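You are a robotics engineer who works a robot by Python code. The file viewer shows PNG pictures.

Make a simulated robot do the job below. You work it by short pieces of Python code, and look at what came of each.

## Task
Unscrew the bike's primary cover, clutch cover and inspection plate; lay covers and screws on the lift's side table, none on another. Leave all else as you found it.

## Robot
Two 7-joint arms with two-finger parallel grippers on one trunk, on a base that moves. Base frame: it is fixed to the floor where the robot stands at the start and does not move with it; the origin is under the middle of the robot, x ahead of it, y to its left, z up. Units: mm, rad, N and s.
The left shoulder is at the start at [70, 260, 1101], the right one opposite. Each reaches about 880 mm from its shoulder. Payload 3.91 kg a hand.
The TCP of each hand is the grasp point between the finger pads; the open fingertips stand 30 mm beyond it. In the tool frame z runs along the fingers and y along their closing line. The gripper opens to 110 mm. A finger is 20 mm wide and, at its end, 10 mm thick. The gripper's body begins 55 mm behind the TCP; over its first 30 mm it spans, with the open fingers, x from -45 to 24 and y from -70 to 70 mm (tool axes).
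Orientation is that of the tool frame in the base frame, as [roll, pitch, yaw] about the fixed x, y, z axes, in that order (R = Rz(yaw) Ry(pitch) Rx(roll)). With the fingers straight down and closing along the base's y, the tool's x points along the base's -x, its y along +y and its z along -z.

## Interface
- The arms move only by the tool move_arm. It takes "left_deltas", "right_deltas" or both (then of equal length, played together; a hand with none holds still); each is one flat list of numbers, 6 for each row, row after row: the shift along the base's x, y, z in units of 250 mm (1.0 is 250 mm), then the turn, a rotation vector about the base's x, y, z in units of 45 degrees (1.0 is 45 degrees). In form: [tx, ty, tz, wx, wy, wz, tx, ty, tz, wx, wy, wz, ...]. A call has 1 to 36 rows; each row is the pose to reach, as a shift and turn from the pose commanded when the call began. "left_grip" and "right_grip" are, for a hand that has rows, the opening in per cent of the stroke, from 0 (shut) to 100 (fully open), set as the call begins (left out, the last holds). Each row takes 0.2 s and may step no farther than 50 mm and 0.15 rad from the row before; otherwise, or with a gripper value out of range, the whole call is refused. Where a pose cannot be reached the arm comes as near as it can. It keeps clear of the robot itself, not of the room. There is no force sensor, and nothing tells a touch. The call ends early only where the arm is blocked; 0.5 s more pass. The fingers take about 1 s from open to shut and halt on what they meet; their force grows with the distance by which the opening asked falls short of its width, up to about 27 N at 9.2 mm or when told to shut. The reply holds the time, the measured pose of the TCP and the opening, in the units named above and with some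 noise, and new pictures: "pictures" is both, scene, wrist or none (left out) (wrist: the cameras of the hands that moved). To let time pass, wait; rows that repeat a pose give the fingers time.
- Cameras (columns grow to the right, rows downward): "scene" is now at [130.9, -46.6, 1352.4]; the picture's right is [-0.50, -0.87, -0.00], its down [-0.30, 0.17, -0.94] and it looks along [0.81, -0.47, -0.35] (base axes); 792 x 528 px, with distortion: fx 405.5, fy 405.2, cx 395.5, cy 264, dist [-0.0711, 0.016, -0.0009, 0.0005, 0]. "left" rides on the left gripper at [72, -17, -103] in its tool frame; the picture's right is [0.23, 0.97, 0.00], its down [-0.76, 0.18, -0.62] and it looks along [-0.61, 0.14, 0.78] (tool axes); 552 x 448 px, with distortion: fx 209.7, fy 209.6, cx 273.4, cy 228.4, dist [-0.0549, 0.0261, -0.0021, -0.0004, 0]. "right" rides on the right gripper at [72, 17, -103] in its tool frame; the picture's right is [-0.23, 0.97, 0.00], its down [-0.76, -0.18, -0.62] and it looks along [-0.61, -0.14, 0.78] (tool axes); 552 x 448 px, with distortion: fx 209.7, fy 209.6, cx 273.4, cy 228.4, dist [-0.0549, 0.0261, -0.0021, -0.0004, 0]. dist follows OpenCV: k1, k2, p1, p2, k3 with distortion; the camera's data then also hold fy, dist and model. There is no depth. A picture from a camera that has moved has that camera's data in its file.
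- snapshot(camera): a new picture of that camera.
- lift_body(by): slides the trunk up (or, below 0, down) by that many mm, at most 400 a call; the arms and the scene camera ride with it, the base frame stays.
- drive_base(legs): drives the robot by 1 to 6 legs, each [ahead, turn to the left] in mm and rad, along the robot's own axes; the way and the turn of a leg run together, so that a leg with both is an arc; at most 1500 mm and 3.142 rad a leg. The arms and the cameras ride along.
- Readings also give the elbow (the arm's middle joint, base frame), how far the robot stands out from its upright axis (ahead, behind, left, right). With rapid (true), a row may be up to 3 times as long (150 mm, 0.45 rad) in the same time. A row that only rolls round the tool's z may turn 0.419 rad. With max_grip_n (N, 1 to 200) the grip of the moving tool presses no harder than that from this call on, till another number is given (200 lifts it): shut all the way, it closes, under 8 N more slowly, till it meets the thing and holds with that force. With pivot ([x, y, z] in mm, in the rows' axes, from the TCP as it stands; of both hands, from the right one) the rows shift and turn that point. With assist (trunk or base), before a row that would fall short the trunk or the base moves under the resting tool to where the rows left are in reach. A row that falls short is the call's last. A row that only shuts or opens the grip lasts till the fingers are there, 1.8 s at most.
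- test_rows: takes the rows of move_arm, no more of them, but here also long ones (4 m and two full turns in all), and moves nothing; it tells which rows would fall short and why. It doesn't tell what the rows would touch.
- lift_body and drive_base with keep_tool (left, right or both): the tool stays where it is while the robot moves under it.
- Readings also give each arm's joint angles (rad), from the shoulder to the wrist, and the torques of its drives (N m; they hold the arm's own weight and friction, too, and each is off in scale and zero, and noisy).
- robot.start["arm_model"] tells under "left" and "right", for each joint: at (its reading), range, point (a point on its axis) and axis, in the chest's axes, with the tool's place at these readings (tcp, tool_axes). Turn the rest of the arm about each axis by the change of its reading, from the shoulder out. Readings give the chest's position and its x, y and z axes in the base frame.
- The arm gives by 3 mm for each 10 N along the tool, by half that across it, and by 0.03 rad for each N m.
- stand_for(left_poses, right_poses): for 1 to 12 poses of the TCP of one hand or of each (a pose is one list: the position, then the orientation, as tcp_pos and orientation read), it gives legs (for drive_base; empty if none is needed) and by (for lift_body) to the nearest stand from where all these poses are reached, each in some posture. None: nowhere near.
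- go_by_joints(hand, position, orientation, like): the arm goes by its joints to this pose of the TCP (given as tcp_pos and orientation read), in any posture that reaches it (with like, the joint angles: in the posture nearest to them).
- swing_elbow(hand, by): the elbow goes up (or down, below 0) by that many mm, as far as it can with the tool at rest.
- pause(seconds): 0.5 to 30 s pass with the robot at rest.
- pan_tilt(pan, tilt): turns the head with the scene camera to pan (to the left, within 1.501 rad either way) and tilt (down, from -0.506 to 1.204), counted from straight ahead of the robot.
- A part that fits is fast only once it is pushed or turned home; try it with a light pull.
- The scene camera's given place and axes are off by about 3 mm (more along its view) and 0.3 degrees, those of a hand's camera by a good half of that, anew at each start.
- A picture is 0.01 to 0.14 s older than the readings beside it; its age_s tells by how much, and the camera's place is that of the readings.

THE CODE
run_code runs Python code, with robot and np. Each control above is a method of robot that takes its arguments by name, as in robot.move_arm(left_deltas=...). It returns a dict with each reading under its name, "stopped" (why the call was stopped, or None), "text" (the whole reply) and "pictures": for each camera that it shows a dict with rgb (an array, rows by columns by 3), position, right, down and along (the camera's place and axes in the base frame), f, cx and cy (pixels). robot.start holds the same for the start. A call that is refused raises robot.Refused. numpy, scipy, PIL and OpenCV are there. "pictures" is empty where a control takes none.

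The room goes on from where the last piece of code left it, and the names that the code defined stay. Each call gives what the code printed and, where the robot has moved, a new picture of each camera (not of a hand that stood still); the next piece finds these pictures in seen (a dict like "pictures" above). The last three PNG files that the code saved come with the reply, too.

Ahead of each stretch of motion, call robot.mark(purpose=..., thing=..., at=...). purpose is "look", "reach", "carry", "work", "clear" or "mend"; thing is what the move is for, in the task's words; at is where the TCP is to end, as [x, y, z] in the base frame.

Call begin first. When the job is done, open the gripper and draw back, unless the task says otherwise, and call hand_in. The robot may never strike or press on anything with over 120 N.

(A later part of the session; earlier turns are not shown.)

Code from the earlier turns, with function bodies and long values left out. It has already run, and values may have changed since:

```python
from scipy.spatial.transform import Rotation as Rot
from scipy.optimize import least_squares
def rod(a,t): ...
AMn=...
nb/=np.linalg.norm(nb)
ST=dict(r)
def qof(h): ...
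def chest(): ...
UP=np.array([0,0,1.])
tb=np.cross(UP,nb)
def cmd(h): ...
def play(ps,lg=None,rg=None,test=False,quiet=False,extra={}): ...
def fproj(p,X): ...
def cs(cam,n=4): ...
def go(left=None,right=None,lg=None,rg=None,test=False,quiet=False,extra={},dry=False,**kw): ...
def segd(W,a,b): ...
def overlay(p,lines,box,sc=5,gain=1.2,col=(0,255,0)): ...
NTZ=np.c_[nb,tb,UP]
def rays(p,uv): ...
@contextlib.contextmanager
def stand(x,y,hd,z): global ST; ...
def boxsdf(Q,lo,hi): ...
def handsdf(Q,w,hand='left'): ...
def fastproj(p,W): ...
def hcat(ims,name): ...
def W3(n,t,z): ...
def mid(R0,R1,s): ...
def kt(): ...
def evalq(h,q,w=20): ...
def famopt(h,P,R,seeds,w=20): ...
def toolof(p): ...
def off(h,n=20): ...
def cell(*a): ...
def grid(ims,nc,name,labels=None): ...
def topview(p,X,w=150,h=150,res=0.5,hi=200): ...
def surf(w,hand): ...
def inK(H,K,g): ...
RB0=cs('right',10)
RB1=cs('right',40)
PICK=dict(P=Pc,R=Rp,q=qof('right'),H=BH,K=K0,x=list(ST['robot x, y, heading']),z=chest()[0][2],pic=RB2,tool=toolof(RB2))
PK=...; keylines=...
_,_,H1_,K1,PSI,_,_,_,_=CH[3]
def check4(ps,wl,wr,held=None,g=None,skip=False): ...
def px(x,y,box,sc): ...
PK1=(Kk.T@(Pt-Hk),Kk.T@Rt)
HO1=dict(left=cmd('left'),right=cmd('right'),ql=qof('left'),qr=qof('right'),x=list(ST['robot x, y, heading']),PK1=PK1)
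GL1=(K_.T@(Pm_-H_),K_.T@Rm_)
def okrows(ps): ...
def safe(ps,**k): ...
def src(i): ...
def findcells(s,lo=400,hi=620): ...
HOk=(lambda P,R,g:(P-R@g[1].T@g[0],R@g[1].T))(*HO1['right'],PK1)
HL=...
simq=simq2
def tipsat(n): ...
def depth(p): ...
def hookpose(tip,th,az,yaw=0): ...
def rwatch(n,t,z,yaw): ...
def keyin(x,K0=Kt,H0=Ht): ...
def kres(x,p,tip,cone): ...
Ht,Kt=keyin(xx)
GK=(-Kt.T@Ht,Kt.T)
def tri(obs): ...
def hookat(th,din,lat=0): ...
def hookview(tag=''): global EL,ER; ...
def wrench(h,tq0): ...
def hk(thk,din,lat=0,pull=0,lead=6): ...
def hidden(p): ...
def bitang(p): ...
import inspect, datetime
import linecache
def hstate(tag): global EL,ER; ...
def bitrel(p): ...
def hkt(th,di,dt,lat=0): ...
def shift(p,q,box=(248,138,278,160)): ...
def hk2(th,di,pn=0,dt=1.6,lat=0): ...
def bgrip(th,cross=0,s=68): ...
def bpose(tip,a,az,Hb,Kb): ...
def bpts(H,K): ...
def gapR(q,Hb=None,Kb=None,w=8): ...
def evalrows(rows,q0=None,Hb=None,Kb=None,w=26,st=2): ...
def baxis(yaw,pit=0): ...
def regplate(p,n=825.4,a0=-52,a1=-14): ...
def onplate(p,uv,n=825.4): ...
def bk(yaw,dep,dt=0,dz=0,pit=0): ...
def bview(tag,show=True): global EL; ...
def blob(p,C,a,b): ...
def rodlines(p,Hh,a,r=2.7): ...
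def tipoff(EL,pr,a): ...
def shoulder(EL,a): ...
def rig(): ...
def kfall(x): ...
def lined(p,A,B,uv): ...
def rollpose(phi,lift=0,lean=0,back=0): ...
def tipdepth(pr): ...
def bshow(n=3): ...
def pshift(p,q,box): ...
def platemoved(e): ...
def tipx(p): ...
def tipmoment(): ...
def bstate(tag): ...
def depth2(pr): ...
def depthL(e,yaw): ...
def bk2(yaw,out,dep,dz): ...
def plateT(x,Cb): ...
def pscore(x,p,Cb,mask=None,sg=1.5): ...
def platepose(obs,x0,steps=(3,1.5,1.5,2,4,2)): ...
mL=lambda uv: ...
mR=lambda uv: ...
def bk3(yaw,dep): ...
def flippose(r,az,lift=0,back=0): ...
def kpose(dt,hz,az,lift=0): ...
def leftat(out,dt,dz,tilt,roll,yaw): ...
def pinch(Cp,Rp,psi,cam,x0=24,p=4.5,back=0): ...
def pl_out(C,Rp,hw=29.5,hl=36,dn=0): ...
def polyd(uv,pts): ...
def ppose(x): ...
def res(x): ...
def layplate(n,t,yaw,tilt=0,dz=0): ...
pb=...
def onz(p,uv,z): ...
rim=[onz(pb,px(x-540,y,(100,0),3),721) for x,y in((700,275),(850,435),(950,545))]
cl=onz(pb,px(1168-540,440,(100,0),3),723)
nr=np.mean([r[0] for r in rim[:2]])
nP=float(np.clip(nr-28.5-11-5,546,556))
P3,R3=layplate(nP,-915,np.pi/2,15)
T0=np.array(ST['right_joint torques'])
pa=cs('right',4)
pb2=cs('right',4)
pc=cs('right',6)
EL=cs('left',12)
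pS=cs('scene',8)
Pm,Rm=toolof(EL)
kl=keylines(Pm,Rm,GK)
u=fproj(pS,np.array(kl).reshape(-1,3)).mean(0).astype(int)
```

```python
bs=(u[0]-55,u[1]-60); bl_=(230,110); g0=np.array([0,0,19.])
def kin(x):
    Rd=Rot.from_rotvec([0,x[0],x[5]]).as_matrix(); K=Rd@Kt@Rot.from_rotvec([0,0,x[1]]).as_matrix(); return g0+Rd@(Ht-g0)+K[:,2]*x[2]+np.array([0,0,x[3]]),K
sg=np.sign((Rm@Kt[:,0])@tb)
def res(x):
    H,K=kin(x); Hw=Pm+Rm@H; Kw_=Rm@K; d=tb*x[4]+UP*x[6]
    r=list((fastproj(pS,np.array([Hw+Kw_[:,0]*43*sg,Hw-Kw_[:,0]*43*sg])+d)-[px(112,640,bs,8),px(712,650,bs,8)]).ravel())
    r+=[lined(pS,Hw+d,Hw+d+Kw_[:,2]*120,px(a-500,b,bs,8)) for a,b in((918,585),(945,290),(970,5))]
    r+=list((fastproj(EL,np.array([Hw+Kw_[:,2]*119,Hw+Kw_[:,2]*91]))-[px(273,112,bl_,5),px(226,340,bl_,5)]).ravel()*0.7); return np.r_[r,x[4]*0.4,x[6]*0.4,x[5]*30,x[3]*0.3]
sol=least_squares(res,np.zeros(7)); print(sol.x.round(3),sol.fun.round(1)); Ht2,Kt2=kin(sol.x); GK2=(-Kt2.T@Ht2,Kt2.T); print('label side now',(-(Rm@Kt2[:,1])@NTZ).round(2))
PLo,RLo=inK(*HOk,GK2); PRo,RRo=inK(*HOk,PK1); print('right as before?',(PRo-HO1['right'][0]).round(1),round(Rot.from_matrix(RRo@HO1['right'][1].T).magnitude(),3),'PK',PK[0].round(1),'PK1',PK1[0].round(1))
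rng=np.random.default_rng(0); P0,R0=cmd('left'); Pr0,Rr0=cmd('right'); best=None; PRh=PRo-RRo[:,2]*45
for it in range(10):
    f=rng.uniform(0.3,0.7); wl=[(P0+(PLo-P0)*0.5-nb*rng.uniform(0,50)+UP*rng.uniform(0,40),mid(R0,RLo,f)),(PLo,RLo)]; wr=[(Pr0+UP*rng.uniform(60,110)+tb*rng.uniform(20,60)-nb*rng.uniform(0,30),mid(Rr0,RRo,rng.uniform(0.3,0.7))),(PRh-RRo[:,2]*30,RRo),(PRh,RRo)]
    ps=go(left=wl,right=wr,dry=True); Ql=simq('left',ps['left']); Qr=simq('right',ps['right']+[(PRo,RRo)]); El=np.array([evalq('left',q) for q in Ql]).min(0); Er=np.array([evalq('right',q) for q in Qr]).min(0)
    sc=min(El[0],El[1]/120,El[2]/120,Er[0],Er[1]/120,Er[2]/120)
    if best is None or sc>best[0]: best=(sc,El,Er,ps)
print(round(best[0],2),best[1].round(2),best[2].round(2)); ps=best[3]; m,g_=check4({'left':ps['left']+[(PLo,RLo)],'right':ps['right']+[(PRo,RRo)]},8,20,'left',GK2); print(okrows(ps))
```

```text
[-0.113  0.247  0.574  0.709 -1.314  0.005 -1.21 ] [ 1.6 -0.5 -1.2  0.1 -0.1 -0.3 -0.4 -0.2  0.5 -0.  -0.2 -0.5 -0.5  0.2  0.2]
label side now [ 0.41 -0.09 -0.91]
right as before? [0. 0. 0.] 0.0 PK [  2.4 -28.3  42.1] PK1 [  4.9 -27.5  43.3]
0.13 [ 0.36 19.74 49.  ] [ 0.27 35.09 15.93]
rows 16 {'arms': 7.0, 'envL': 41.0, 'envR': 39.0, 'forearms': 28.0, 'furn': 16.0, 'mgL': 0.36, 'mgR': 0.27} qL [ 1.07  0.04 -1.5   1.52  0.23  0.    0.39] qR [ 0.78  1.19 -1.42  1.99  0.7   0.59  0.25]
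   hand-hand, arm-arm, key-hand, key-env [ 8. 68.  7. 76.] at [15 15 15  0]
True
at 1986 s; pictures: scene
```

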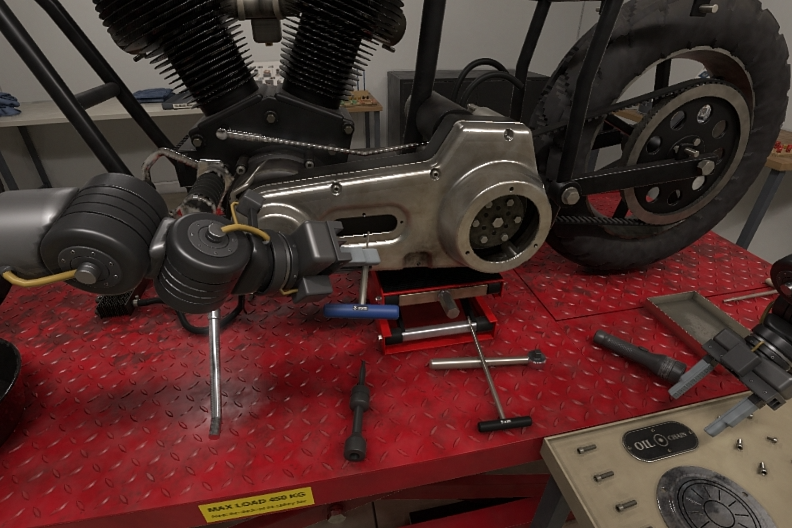

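```python
c=fproj(RB0,PICK['H'][None])[0].astype(int); print(c)
hcat([overlay(RB0,[],(c[0]-60,c[1]-50,c[0]+60,c[1]+50),5,gain=1.5),overlay(RB1,[],(190,150,370,290),3,gain=1.5),overlay(HL,[],(150,40,400,280),2,gain=1.3)],'a.png')
for k in findcells('blue',505,524)[-3:]: print(k,src(k)[:400].replace('\n',' | '))
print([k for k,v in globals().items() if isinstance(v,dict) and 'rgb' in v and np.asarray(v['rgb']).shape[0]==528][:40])
```

```text
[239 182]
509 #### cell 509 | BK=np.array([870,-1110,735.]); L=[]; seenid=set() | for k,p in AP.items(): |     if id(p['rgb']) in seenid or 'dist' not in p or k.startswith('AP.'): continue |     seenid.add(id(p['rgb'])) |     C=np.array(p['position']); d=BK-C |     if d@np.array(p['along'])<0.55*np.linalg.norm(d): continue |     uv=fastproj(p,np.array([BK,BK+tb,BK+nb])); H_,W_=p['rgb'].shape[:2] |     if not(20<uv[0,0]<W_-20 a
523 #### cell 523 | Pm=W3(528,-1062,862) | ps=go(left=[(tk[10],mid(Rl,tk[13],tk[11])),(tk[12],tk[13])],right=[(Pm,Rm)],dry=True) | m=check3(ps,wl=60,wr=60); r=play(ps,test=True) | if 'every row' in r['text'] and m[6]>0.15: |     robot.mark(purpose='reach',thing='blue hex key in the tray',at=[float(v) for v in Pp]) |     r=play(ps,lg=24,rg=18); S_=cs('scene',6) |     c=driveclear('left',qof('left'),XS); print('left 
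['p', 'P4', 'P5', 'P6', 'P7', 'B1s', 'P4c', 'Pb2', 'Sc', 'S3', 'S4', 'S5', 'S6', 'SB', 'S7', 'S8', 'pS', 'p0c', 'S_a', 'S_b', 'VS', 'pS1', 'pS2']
at 1986 s; pictures: a.png
```

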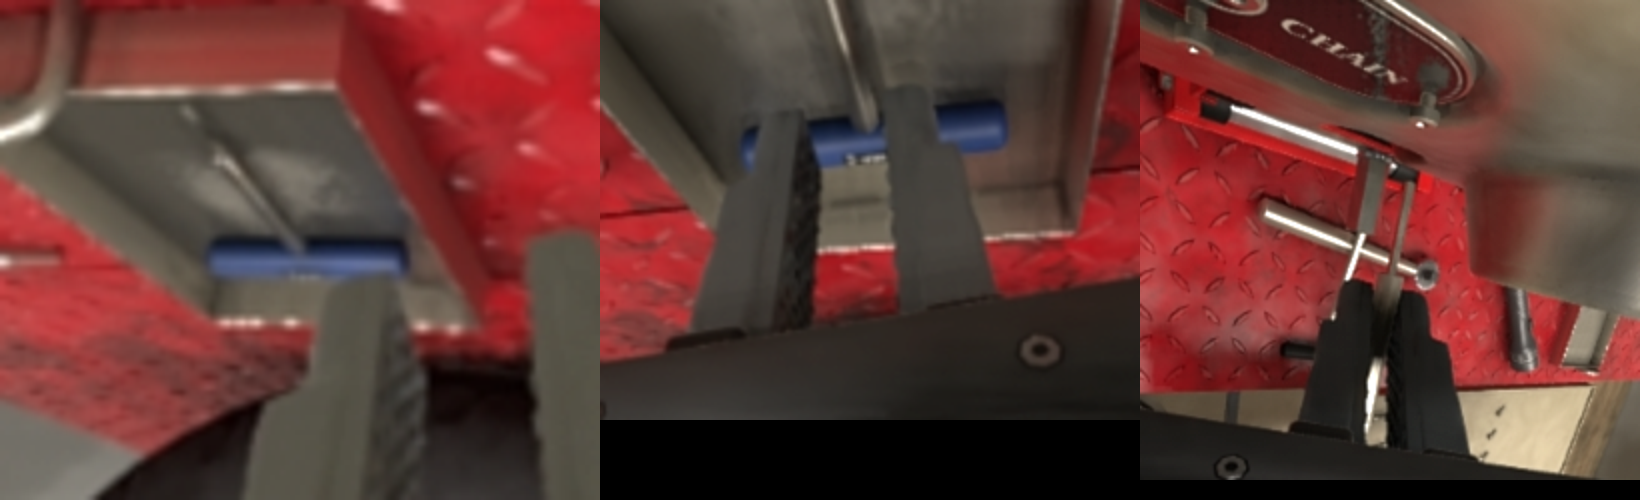

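```python
import linecache, time
from PIL import Image
pS=cs('scene',8); EL=cs('left',8); ER=cs('right',8)
Image.fromarray(np.clip(np.asarray(pS['rgb'],float)*1.3,0,255).astype(np.uint8)).resize((1584,1056),Image.LANCZOS).save('s.png')
Image.fromarray(np.clip(np.hstack([np.asarray(EL['rgb'],float),np.asarray(ER['rgb'],float)])*1.3,0,255).astype(np.uint8)).resize((1656,672),Image.LANCZOS).save('h.png')
import inspect
```

```text
at 1986 s; pictures: s.png, h.png
```

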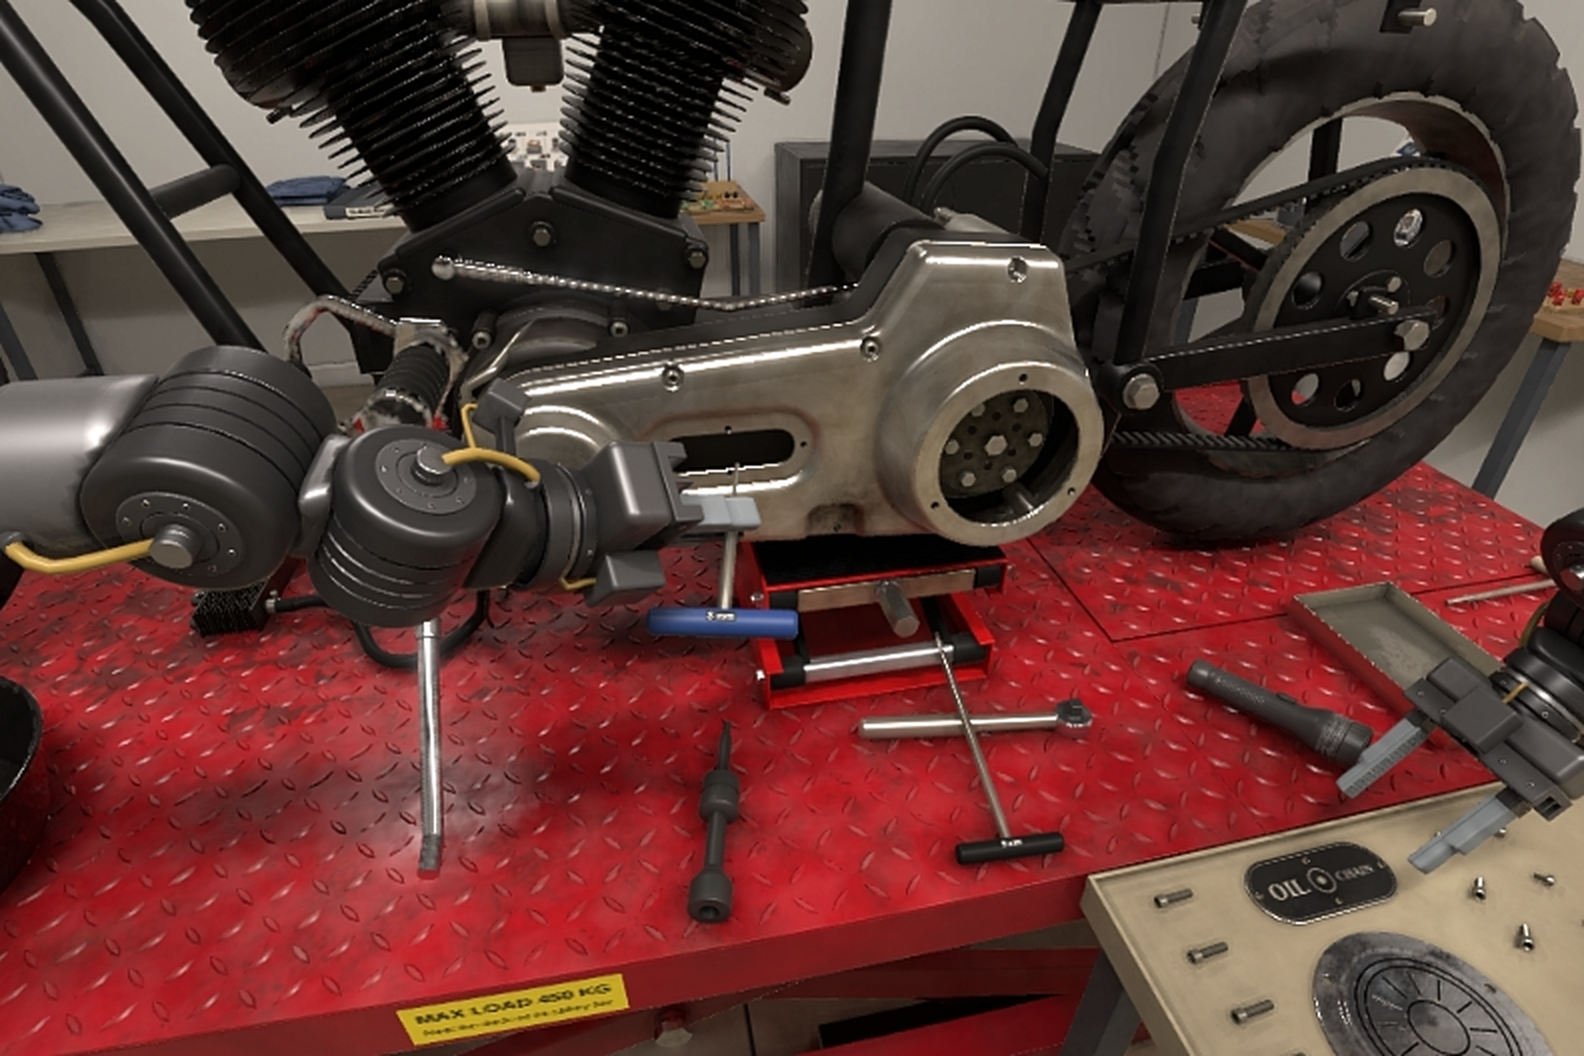

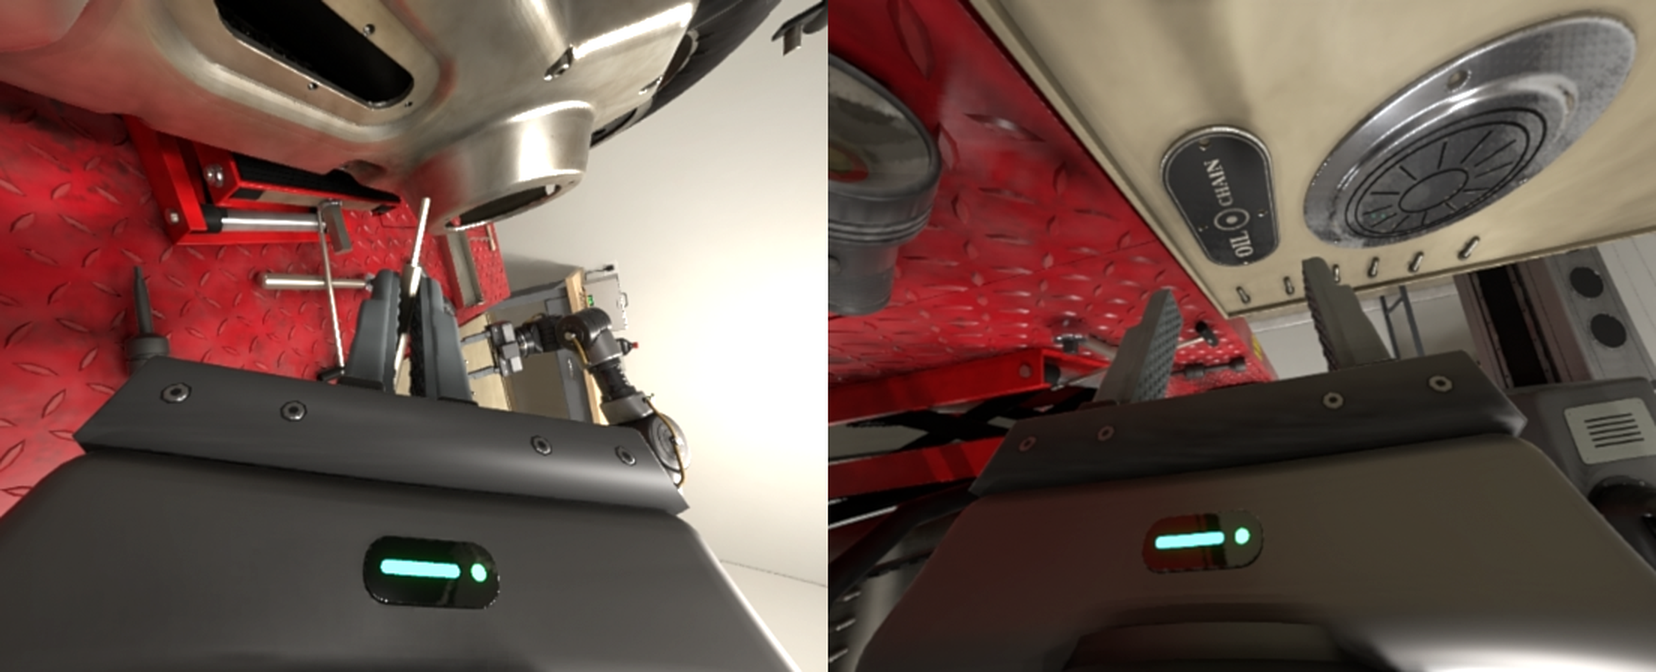

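```python
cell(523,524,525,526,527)
Pm,Rm=toolof(EL); Kw=Rm@Kt2; Hw=Pm+Rm@Ht2
print('H',(Hw@NTZ).round(1),'K axes (n,t,z) cols',(NTZ.T@Kw).round(2)); v=np.array(pS['position'])-Hw; v/=np.linalg.norm(v); print('view in K',(v@Kw).round(2))
print('PICK K',PICK['K'].round(2)); v0=np.array(RB0['position'])-PICK['H']; v0/=np.linalg.norm(v0); print('RB0 view in K',(v0@PICK['K']).round(2))
v1=np.array(RB1['position'])-PICK['H']; v1/=np.linalg.norm(v1); print('RB1 view in K',(v1@PICK['K']).round(2))
u=fproj(pS,Hw[None])[0].astype(int); c=fproj(RB0,PICK['H'][None])[0].astype(int); c1=fproj(RB1,PICK['H'][None])[0].astype(int)
pS=cs('scene',16)
hcat([overlay(pS,[],(u[0]-45,u[1]-30,u[0]+45,u[1]+30),8,gain=1.5),overlay(RB0,[],(c[0]-40,c[1]-30,c[0]+40,c[1]+30),8,gain=1.5),overlay(RB1,[],(c1[0]-60,c1[1]-40,c1[0]+60,c1[1]+40),6,gain=1.5)],'a.png')
print('PSI',PSI,'GL1',GL1[0].round(1),GL1[1].round(2),'GK2',GK2[0].round(1),GK2[1].round(2),'PK1',PK1[0].round(1),PK1[1].round(2))
```

```text
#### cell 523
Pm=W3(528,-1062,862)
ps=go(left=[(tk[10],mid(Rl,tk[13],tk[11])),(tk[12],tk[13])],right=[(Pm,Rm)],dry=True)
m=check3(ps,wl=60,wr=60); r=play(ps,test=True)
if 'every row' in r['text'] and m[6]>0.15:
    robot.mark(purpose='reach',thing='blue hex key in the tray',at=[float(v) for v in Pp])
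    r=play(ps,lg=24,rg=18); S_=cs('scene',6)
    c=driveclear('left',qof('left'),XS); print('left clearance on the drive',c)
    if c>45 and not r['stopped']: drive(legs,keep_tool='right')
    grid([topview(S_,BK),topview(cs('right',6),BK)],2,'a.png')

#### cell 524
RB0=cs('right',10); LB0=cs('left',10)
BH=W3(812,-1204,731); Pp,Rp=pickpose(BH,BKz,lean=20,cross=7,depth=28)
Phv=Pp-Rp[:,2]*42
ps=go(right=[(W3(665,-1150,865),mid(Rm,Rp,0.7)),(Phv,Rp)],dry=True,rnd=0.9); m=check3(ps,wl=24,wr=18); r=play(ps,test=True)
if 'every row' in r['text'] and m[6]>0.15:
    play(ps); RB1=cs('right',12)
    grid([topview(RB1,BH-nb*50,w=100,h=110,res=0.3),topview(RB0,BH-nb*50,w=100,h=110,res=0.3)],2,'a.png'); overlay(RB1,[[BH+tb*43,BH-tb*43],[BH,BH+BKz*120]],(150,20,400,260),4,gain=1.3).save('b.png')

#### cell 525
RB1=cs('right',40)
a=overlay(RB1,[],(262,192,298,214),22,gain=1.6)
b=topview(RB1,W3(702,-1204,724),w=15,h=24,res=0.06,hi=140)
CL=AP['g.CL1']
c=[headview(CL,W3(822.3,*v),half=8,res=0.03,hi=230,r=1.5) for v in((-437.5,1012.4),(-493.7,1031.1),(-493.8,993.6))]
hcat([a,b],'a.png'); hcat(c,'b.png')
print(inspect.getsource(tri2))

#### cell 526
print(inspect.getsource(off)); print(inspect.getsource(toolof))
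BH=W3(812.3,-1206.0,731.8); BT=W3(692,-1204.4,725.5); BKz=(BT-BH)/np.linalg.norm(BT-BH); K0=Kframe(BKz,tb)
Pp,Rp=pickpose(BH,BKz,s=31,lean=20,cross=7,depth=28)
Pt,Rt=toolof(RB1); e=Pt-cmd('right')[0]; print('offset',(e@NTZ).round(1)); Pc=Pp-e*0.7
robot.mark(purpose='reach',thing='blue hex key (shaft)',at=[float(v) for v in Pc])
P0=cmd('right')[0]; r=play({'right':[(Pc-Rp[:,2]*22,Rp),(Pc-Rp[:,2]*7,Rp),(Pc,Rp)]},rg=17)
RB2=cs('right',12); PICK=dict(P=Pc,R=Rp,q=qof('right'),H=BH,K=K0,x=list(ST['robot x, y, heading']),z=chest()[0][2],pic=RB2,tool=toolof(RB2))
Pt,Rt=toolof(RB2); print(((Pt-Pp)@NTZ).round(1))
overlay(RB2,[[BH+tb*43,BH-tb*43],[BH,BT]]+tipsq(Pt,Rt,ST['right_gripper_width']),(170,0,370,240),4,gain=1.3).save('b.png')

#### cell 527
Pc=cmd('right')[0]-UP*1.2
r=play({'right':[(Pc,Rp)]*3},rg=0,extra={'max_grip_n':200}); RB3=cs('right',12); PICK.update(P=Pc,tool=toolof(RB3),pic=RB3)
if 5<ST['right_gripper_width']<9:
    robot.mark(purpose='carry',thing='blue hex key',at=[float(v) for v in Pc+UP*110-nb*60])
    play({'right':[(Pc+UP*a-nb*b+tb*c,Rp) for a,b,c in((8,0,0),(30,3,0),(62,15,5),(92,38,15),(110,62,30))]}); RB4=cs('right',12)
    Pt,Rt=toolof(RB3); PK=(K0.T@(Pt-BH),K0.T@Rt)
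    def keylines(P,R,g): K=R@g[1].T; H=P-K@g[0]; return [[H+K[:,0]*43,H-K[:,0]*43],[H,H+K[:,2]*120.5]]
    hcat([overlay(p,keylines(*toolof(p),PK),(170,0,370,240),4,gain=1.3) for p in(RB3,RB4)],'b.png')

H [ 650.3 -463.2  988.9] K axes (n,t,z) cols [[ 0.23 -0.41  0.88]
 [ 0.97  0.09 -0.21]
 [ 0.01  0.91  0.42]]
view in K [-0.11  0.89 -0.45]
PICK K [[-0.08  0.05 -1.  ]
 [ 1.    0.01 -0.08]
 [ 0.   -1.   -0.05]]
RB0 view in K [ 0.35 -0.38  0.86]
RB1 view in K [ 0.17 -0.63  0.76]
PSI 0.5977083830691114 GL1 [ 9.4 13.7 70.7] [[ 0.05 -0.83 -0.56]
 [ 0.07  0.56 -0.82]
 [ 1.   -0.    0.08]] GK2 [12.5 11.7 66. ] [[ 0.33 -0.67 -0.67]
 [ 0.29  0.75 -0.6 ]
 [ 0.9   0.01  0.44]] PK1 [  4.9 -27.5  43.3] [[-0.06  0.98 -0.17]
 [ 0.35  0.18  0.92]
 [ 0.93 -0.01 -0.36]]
at 1986 s; pictures: none, as the robot has not moved
```

```python
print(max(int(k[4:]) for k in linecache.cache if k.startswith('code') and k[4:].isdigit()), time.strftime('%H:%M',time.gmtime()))
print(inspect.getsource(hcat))
hcat([overlay(pS,[],(u[0]-45,u[1]-30,u[0]+45,u[1]+30),7,gain=1.5),overlay(RB0,[],(c[0]-40,c[1]-30,c[0]+40,c[1]+30),7,gain=1.5),overlay(RB1,[],(c1[0]-45,c1[1]-35,c1[0]+45,c1[1]+35),6,gain=1.5)],'a.png')
```

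```text
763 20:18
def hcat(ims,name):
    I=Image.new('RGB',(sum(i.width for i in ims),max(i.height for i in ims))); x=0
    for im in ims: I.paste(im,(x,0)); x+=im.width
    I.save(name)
at 1986 s; pictures: a.png
```

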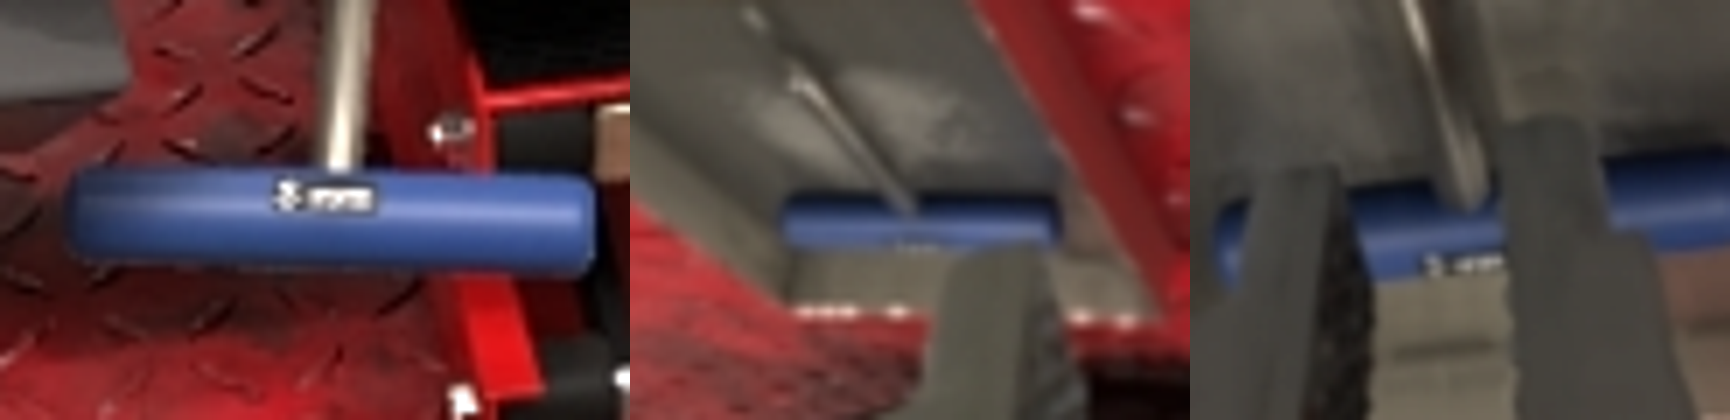

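```python
F_=np.diag([-1.,-1,1]); GK3=(F_@GK2[0],F_@GK2[1])
def rgrip(s,lean,cross,depth,flip=False):
    a=np.radians(lean); c_=np.radians(cross); up=np.array([np.sin(c_),-np.cos(c_),0.]); ez=np.array([0,0,1.])
    z=-np.cos(a)*up-np.sin(a)*ez; x=np.cos(a)*ez-np.sin(a)*up
    if flip: x=-x
    return ez*s-z*depth,np.c_[x,np.cross(z,x),z]
print(rgrip(31,20,10,28)[0].round(1),rgrip(31,20,10,28)[1].round(2))
AL=surf(18,'left')@GK3[1].T+GK3[0]
for s in (24,32,40,104):
  for lean in (0,10,20,30,40):
    print(s,lean,[int(handsdf((AL-rgrip(s,lean,cr,26)[0])@rgrip(s,lean,cr,26)[1],20,'right').min()) for cr in (0,10,20,30,40,50,60,70)])
```

```text
[  4.6 -25.9  40.6] [[-0.06  0.98 -0.16]
 [ 0.34  0.17  0.93]
 [ 0.94  0.   -0.34]]
24 0 [-21, -21, -16, -4, 7, 15, 16, 16]
24 10 [-20, -20, -17, -6, 4, 10, 12, 16]
24 20 [-21, -20, -19, -8, 2, 5, 7, 11]
24 30 [-20, -18, -21, -8, -2, 0, 3, 7]
24 40 [-16, -12, -16, -8, -5, -3, -1, 1]
32 0 [-21, -20, -16, -4, 7, 7, 9, 9]
32 10 [-22, -20, -17, -7, 1, 2, 6, 9]
32 20 [-21, -22, -19, -8, -3, 0, 3, 5]
32 30 [-18, -21, -17, -8, -5, -3, -1, 0]
32 40 [-10, -7, -10, -5, -5, -6, -7, -4]
40 0 [-20, -20, -16, -4, 0, 1, 5, 5]
40 10 [-22, -21, -16, -7, -4, 0, 1, 4]
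40 20 [-21, -22, -16, -8, -5, -4, -1, 1]
40 30 [-14, -16, -13, -5, -4, -5, -3, -1]
40 40 [-7, -9, -7, -4, -6, -7, -3, -2]
104 0 [-6, -6, -6, -3, 6, 7, 6, 6]
104 10 [6, 6, 6, 7, 8, 8, 7, 6]
104 20 [5, 6, 7, 8, 8, 9, 8, 7]
104 30 [5, 6, 7, 8, 9, 10, 9, 8]
104 40 [5, 5, 6, 7, 9, 10, 11, 10]
at 1986 s; pictures: none, as the robot has not moved
```

```python
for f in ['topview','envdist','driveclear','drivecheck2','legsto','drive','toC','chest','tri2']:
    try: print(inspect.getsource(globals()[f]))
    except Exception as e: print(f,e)
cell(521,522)
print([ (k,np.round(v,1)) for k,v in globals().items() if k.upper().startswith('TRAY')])
grid([topview(RB0,W3(755,-1205,724),w=110,h=120,res=0.4),topview(RB1,W3(755,-1205,724),w=110,h=120,res=0.4),topview(pS,W3(755,-1205,724),w=110,h=120,res=0.4)],3,'a.png')
Image.fromarray(np.clip(np.hstack([np.asarray(RB0['rgb'],float),np.asarray(RB1['rgb'],float)])*1.3,0,255).astype(np.uint8)).resize((1656,672),Image.LANCZOS).save('h.png')
```

```text
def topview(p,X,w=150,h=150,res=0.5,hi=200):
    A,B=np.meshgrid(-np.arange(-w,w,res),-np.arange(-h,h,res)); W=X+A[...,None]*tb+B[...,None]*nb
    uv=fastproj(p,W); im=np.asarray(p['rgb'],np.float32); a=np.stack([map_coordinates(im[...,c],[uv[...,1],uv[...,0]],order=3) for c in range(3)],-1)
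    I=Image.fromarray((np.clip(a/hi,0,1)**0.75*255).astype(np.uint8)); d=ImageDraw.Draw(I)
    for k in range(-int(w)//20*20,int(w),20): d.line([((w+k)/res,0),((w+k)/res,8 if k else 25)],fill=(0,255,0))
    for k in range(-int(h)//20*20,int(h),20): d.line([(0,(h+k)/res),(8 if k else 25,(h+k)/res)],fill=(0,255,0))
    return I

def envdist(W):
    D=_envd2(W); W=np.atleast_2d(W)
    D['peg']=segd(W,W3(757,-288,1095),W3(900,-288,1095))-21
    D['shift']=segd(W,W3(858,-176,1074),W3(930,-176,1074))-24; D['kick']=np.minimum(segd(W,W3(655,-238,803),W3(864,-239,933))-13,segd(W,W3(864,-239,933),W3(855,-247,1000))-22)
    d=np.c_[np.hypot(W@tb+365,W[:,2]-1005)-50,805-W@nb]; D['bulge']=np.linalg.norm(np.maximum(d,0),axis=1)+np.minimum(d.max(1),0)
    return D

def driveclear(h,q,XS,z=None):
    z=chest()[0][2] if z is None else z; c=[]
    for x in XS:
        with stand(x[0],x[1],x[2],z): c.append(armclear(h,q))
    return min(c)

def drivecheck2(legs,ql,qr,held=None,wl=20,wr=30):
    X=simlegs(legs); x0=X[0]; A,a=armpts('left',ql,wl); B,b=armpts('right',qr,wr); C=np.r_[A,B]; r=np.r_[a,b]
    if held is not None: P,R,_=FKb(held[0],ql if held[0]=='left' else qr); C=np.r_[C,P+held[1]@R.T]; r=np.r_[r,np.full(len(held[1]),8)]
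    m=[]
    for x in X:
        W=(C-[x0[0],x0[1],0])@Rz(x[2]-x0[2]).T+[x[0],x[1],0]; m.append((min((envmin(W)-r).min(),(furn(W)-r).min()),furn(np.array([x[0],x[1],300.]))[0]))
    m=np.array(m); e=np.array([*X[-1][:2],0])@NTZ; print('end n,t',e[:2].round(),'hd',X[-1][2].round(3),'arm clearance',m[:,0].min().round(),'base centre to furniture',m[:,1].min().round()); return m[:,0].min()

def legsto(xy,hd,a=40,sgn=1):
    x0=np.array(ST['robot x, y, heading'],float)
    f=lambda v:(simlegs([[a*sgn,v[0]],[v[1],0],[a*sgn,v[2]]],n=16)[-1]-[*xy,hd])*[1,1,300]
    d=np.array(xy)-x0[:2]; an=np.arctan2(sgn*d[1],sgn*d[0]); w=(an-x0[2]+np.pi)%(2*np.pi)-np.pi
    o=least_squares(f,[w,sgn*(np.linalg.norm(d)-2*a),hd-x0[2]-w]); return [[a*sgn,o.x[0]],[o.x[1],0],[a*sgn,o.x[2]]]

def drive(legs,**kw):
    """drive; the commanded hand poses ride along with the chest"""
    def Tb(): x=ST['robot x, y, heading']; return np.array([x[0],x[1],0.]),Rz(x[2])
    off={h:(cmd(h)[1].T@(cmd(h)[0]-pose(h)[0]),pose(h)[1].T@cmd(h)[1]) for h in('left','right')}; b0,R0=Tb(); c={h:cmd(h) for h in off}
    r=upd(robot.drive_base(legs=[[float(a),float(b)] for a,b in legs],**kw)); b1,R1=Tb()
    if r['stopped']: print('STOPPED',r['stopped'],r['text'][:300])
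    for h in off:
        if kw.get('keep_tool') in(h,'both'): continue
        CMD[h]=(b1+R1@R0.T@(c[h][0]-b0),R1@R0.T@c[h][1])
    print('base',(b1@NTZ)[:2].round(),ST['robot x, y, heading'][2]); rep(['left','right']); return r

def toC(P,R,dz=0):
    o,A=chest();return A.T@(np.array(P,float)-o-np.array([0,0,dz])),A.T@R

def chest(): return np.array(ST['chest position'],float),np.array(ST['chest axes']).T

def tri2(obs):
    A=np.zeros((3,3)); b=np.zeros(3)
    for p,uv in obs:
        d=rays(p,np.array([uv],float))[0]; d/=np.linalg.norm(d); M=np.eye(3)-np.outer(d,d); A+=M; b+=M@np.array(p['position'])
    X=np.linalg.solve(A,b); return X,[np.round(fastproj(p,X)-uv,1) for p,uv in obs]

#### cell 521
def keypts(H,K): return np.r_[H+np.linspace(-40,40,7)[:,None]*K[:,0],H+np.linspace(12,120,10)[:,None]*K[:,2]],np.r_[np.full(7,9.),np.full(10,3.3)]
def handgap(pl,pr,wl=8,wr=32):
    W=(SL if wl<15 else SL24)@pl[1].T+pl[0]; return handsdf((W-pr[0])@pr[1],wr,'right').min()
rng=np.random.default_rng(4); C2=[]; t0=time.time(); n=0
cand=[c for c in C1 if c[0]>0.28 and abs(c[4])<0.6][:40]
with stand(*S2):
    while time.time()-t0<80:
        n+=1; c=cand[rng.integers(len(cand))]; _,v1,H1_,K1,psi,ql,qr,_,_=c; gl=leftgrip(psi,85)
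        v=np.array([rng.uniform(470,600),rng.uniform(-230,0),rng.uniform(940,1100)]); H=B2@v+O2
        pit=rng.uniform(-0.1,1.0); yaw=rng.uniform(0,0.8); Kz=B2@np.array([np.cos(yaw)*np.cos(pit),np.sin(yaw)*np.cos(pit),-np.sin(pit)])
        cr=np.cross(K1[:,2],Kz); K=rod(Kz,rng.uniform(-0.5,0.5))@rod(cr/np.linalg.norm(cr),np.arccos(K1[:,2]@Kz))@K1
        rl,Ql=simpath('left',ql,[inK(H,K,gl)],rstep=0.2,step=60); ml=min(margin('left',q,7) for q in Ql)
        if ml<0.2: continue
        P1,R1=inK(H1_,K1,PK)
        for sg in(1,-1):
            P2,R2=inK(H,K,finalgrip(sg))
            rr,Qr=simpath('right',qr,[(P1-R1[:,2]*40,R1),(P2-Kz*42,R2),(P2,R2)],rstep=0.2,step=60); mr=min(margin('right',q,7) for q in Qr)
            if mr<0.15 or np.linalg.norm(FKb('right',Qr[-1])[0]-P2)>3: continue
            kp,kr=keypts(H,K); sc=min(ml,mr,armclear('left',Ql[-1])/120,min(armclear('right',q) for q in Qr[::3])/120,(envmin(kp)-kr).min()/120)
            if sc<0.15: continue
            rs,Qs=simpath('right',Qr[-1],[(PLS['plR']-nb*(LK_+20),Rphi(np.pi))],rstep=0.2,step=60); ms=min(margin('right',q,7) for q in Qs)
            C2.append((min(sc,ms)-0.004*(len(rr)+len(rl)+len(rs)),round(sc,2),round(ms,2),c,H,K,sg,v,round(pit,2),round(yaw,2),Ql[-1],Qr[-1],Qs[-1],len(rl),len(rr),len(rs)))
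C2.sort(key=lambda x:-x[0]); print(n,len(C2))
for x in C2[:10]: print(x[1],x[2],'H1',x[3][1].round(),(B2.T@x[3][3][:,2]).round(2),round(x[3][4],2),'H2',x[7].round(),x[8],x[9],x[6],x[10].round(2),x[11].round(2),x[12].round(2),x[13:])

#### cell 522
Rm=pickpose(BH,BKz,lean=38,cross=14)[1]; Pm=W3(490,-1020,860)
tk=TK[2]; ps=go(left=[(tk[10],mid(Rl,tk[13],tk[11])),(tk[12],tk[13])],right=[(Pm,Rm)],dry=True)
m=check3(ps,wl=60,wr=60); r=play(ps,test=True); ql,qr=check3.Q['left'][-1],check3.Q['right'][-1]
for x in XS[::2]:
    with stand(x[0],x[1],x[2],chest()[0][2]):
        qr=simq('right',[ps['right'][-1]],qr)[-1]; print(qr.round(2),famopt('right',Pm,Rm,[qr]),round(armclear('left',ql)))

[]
at 1986 s; pictures: a.png, h.png
```

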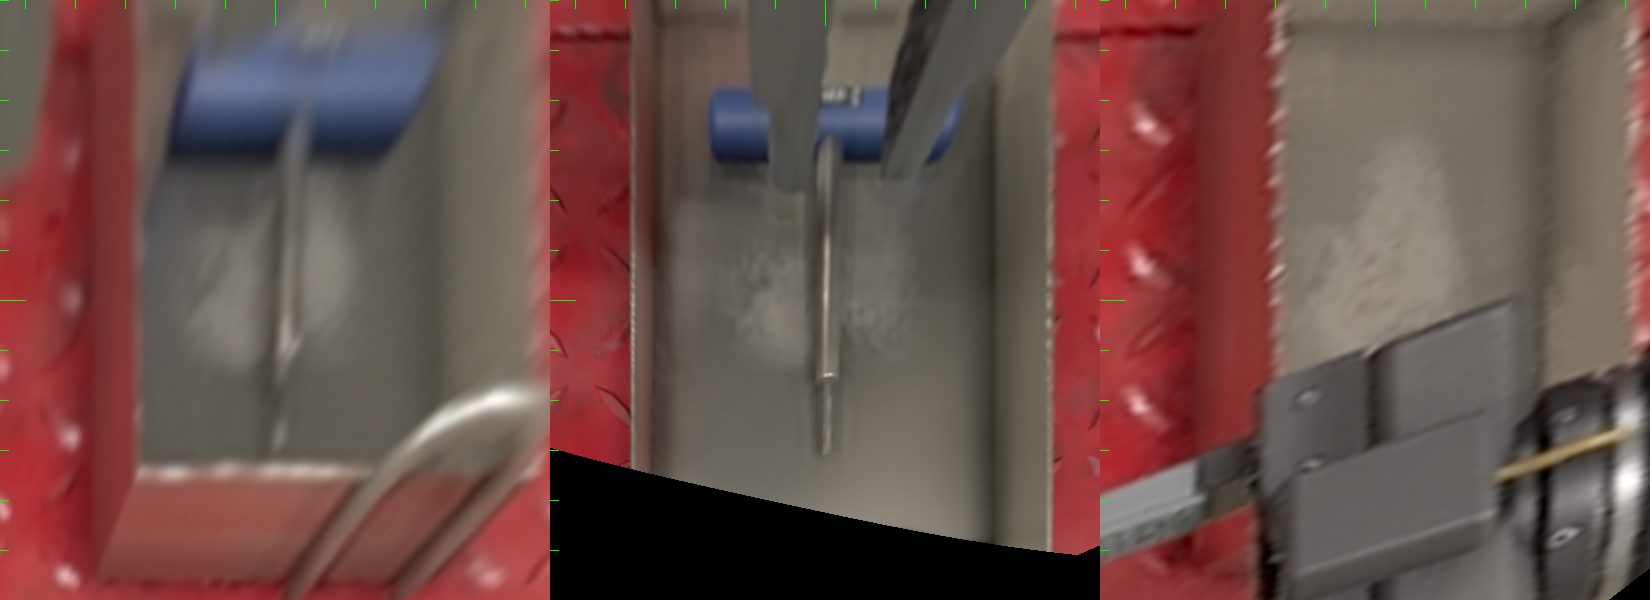

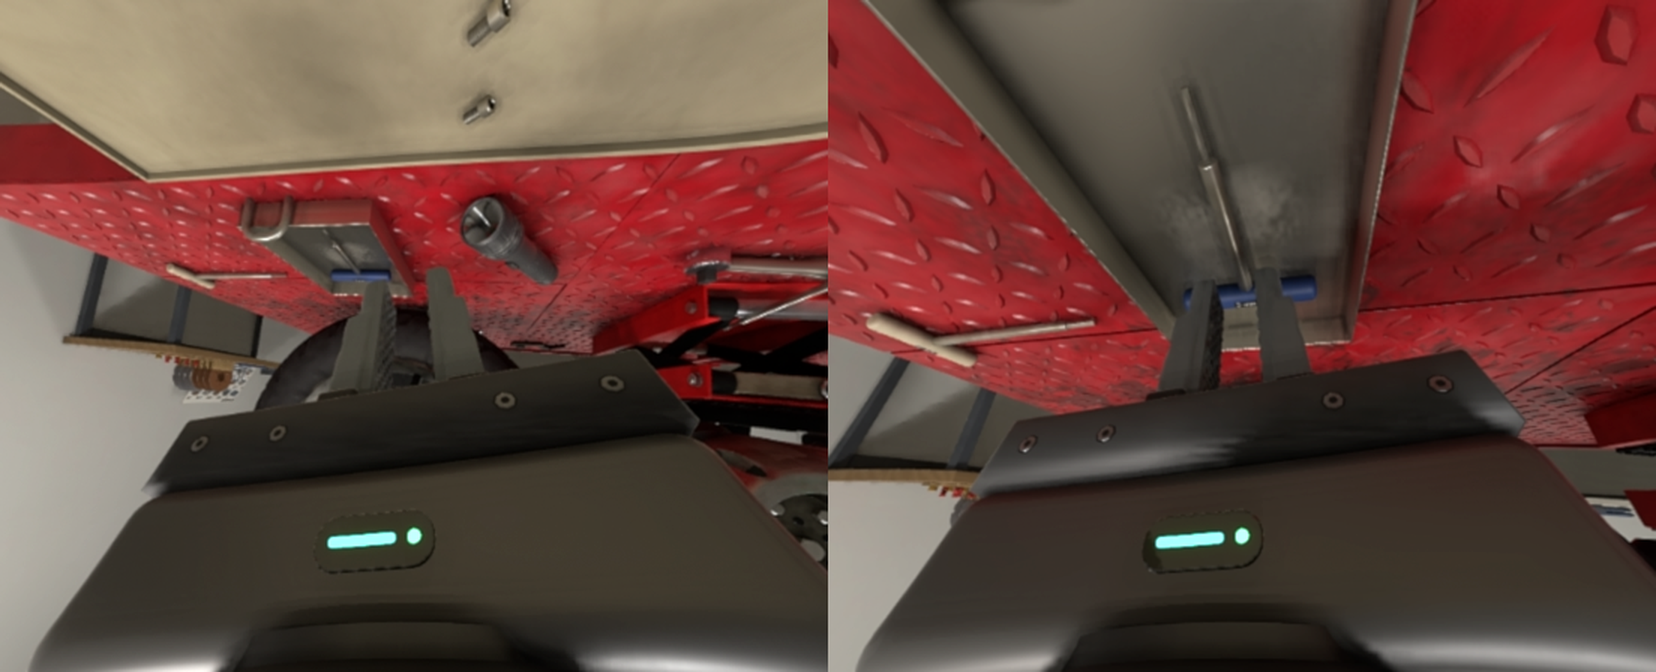

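```python
def trayd(W):
    q=np.atleast_2d(W)@NTZ; d=[boxsdf(q,[640,-1276,700],[644,-1136,753]),boxsdf(q,[864,-1276,700],[868,-1136,753]),boxsdf(q,[640,-1139,700],[868,-1135,753]),boxsdf(q,[640,-1277,700],[868,-1273,753]),
        boxsdf(q,[625,-1285,700],[650,-1225,785]),q[:,2]-724,segd(np.atleast_2d(W),W3(660,-1035,742),W3(800,-1010,738))-24,boxsdf(q,[60,-1327,0],[600,-735,733])]
    return np.min(d,0)
print(chest()[0],ST['robot x, y, heading'],qof('right').round(2),qof('left').round(2),AMn['right']['rg'].round(2).tolist())
SR20=surf(14,'right')
def laykey(dn=0,dt=0,yaw=0,tilt=3,roll=0):
    kz=-(nb*np.cos(yaw)+tb*np.sin(yaw))*np.cos(np.radians(tilt))+UP*np.sin(np.radians(tilt)); kx=np.cross(-UP,kz); kx/=np.linalg.norm(kx); K=np.c_[kx,np.cross(kz,kx),kz]
    K=rod(kz,roll)@K; return W3(812+dn,-1206+dt,732.5+43*abs(np.sin(roll))),K
print(laykey()[1].round(2),PICK['K'].round(2))
x0=ST['robot x, y, heading']; z0=chest()[0][2]; t0=time.time()
for sx,sy,hd in ((x0[0],x0[1],x0[2]),(220,-388,-0.1),(283.9,-391.3,0)):
  for z in (z0,z0-90):
    with stand(sx,sy,hd,z):
      for lean,cr in ((20,10),(30,15),(40,15),(35,28)):
        o=[]
        for fl in (False,True):
            P,R=inK(*laykey(-8,8),rgrip(104,lean,cr,23,fl)); b=famopt('right',P,R,[PICK['q'],qof('right'),[1.3,1.0,-1.9,0.8,-0.9,0.3,-1.9]])
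            o.append((int(trayd(SR20@R.T+P).min()),b))
        print(sx,int(z),lean,cr,o)
```

```text
[ 171.2 -382.8 1056.5] [171.0, -381.0, -0.157] [ 1.76  0.78 -2.28  0.95 -1.22  1.12 -0.07] [ 1.89  0.72 -1.73  2.15 -0.49 -0.48 -0.26] [[-1.15, 2.97], [-0.4, 2.57], [-2.57, 2.57], [0.03, 2.51], [-1.47, 1.47], [-2.01, 2.01], [-3.0, 3.0]]
[[-0.1  -0.05 -0.99]
 [ 1.   -0.01 -0.1 ]
 [ 0.   -1.    0.05]] [[-0.08  0.05 -1.  ]
 [ 1.    0.01 -0.08]
 [ 0.   -1.   -0.05]]
171.0 1056 20 10 [(1, None), (1, None)]
171.0 1056 30 15 [(-1, (np.float64(0.01), np.float64(0.01), 131, 106, array([ 1.45,  0.56, -2.56,  0.19, -0.33,  0.73,  1.77]))), (-1, (np.float64(0.35), np.float64(0.35), 131, 106, array([ 1.15,  0.47,  0.43,  0.39, -0.02, -1.09,  2.18])))]
171.0 1056 40 15 [(-1, (np.float64(0.48), np.float64(0.48), 112, 90, array([ 1.47,  0.76, -2.04,  0.51, -0.47,  0.38,  1.36]))), (-1, (np.float64(0.58), np.float64(0.58), 105, 90, array([ 1.03,  0.43,  0.68,  0.62, -0.14, -1.11,  2.12])))]
171.0 1056 35 28 [(-4, (np.float64(0.56), np.float64(0.61), 108, 83, array([ 1.03,  0.71, -0.41,  0.64, -0.71, -0.67,  0.18]))), (-4, (np.float64(0.56), np.float64(0.57), 108, 83, array([ 1.26,  0.8 , -1.18,  0.63, -0.74, -0.29, -2.43])))]
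171.0 966 20 10 [(1, None), (1, None)]
171.0 966 30 15 [(-1, (np.float64(0.15), np.float64(0.15), 131, 106, array([ 1.64,  0.56, -2.41,  0.23, -0.69,  0.71,  1.45]))), (-1, (np.float64(0.52), np.float64(0.54), 75, 77, array([ 1.19,  0.51,  0.35,  0.58, -0.26, -1.32,  2.45])))]
171.0 966 40 15 [(-1, (np.float64(0.58), np.float64(0.58), 112, 90, array([ 1.66,  0.81, -1.97,  0.61, -0.7 ,  0.32,  1.26]))), (-1, (np.float64(0.58), np.float64(0.58), 112, 90, array([ 1.66,  0.82, -1.98,  0.62, -0.7 ,  0.32, -1.88])))]
171.0 966 35 28 [(-4, (np.float64(0.56), np.float64(0.56), 108, 83, array([ 1.46,  0.85, -1.29,  0.72, -0.91, -0.3 ,  0.83]))), (-4, (np.float64(0.56), np.float64(0.56), 108, 83, array([ 1.45,  0.85, -1.28,  0.72, -0.91, -0.31, -2.32])))]
220 1056 20 10 [(1, (np.float64(0.28), np.float64(0.28), 131, 123, array([ 1.54,  0.68, -2.29,  0.32, -0.85,  0.62,  1.35]))), (1, (np.float64(0.28), np.float64(0.28), 131, 123, array([ 1.54,  0.68, -2.28,  0.32, -0.85,  0.61, -1.8 ])))]
220 1056 30 15 [(-1, (np.float64(0.68), np.float64(0.68), 131, 106, array([ 1.54,  0.98, -1.89,  0.83, -0.77,  0.11,  1.27]))), (-1, (np.float64(0.68), np.float64(0.68), 131, 106, array([ 1.53,  0.98, -1.85,  0.83, -0.79,  0.1 , -1.89])))]
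220 1056 40 15 [(-1, (np.float64(0.6), np.float64(0.66), 112, 90, array([ 1.51,  1.1 , -1.91,  1.  , -0.53,  0.11,  1.31]))), (-1, (np.float64(0.6), np.float64(0.7), 112, 89, array([ 1.2 ,  1.1 , -1.26,  0.94, -0.76, -0.04, -2.12])))]
220 1056 35 28 [(-4, (np.float64(0.56), np.float64(0.57), 107, 83, array([ 0.75,  0.92, -0.29,  1.04, -0.89, -0.7 ,  0.49]))), (-4, (np.float64(0.56), np.float64(0.72), 108, 83, array([ 1.15,  1.1 , -1.21,  1.09, -0.75, -0.36, -2.18])))]
220 966 20 10 [(1, (np.float64(0.21), np.float64(0.21), 131, 123, array([ 1.73,  0.67, -2.35,  0.32, -1.02,  0.66,  1.25]))), (1, (np.float64(0.21), np.float64(0.21), 131, 123, array([ 1.72,  0.67, -2.36,  0.31, -1.03,  0.66, -1.89])))]
220 966 30 15 [(-1, (np.float64(0.55), np.float64(0.55), 131, 106, array([ 1.79,  0.99, -2.01,  0.89, -0.92,  0.14,  1.29]))), (-1, (np.float64(0.54), np.float64(0.54), 131, 106, array([ 1.79,  1.  , -1.99,  0.89, -0.93,  0.14, -1.86])))]
220 966 40 15 [(-1, (np.float64(0.6), np.float64(0.68), 112, 90, array([ 1.72,  1.14, -1.88,  1.06, -0.76,  0.08,  1.27]))), (-1, (np.float64(0.6), np.float64(0.62), 112, 89, array([ 1.6 ,  1.15, -1.64,  1.03, -0.85,  0.02, -1.96])))]
220 966 35 28 [(-4, (np.float64(0.56), np.float64(0.56), 108, 83, array([ 1.51,  1.14, -1.5 ,  1.16, -0.9 , -0.31,  1.1 ]))), (-4, (np.float64(0.56), np.float64(0.56), 108, 83, array([ 1.5 ,  1.14, -1.47,  1.16, -0.91, -0.32, -2.05])))]
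283.9 1056 20 10 [(1, (np.float64(0.49), np.float64(0.49), 131, 123, array([ 1.7 ,  1.22, -2.02,  1.03, -0.97,  0.11,  1.32]))), (1, (np.float64(0.49), np.float64(0.49), 131, 123, array([ 1.69,  1.22, -2.01,  1.03, -0.98,  0.11, -1.82])))]
283.9 1056 30 15 [(-1, (np.float64(0.68), np.float64(0.68), 131, 106, array([ 1.58,  1.38, -1.86,  1.26, -0.78, -0.05,  1.3 ]))), (-1, (np.float64(0.68), np.float64(0.68), 131, 106, array([ 1.56,  1.38, -1.84,  1.26, -0.79, -0.06, -1.84])))]
283.9 1056 40 15 [(-1, (np.float64(0.6), np.float64(0.64), 112, 90, array([ 1.55,  1.47, -1.93,  1.34, -0.52, -0.01,  1.29]))), (-1, (np.float64(0.6), np.float64(0.87), 112, 89, array([ 1.  ,  1.47, -1.28,  1.33, -0.6 , -0.04, -1.92])))]
283.9 1056 35 28 [(-4, (np.float64(0.56), np.float64(0.66), 108, 83, array([ 0.29,  1.33, -0.31,  1.43, -0.8 , -0.46,  0.97]))), (-4, (np.float64(0.56), np.float64(0.83), 108, 83, array([ 1.  ,  1.45, -1.28,  1.45, -0.63, -0.36, -1.98])))]
283.9 966 20 10 [(1, (np.float64(0.33), np.float64(0.33), 131, 123, array([ 2.04,  1.2 , -2.21,  1.05, -1.14,  0.16,  1.31]))), (1, (np.float64(0.32), np.float64(0.32), 131, 123, array([ 2.03,  1.2 , -2.2 ,  1.05, -1.15,  0.15, -1.83])))]
283.9 966 30 15 [(-1, (np.float64(0.46), np.float64(0.46), 131, 106, array([ 2.04,  1.38, -2.1 ,  1.29, -1.01, -0.04,  1.3 ]))), (-1, (np.float64(0.45), np.float64(0.45), 131, 106, array([ 2.03,  1.38, -2.09,  1.29, -1.01, -0.04, -1.84])))]
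283.9 966 40 15 [(-1, (np.float64(0.6), np.float64(0.62), 112, 90, array([ 1.85,  1.51, -1.89,  1.39, -0.84, -0.04,  1.24]))), (-1, (np.float64(0.6), np.float64(0.6), 112, 89, array([ 1.56,  1.51, -1.58,  1.38, -0.87, -0.05, -1.92])))]
283.9 966 35 28 [(-4, (np.float64(0.56), np.float64(0.56), 108, 83, array([ 1.53,  1.5 , -1.56,  1.51, -0.9 , -0.35,  1.2 ]))), (-4, (np.float64(0.56), np.float64(0.56), 108, 83, array([ 1.47,  1.5 , -1.48,  1.51, -0.91, -0.35, -1.95])))]
at 1986 s; pictures: none, as the robot has not moved
```

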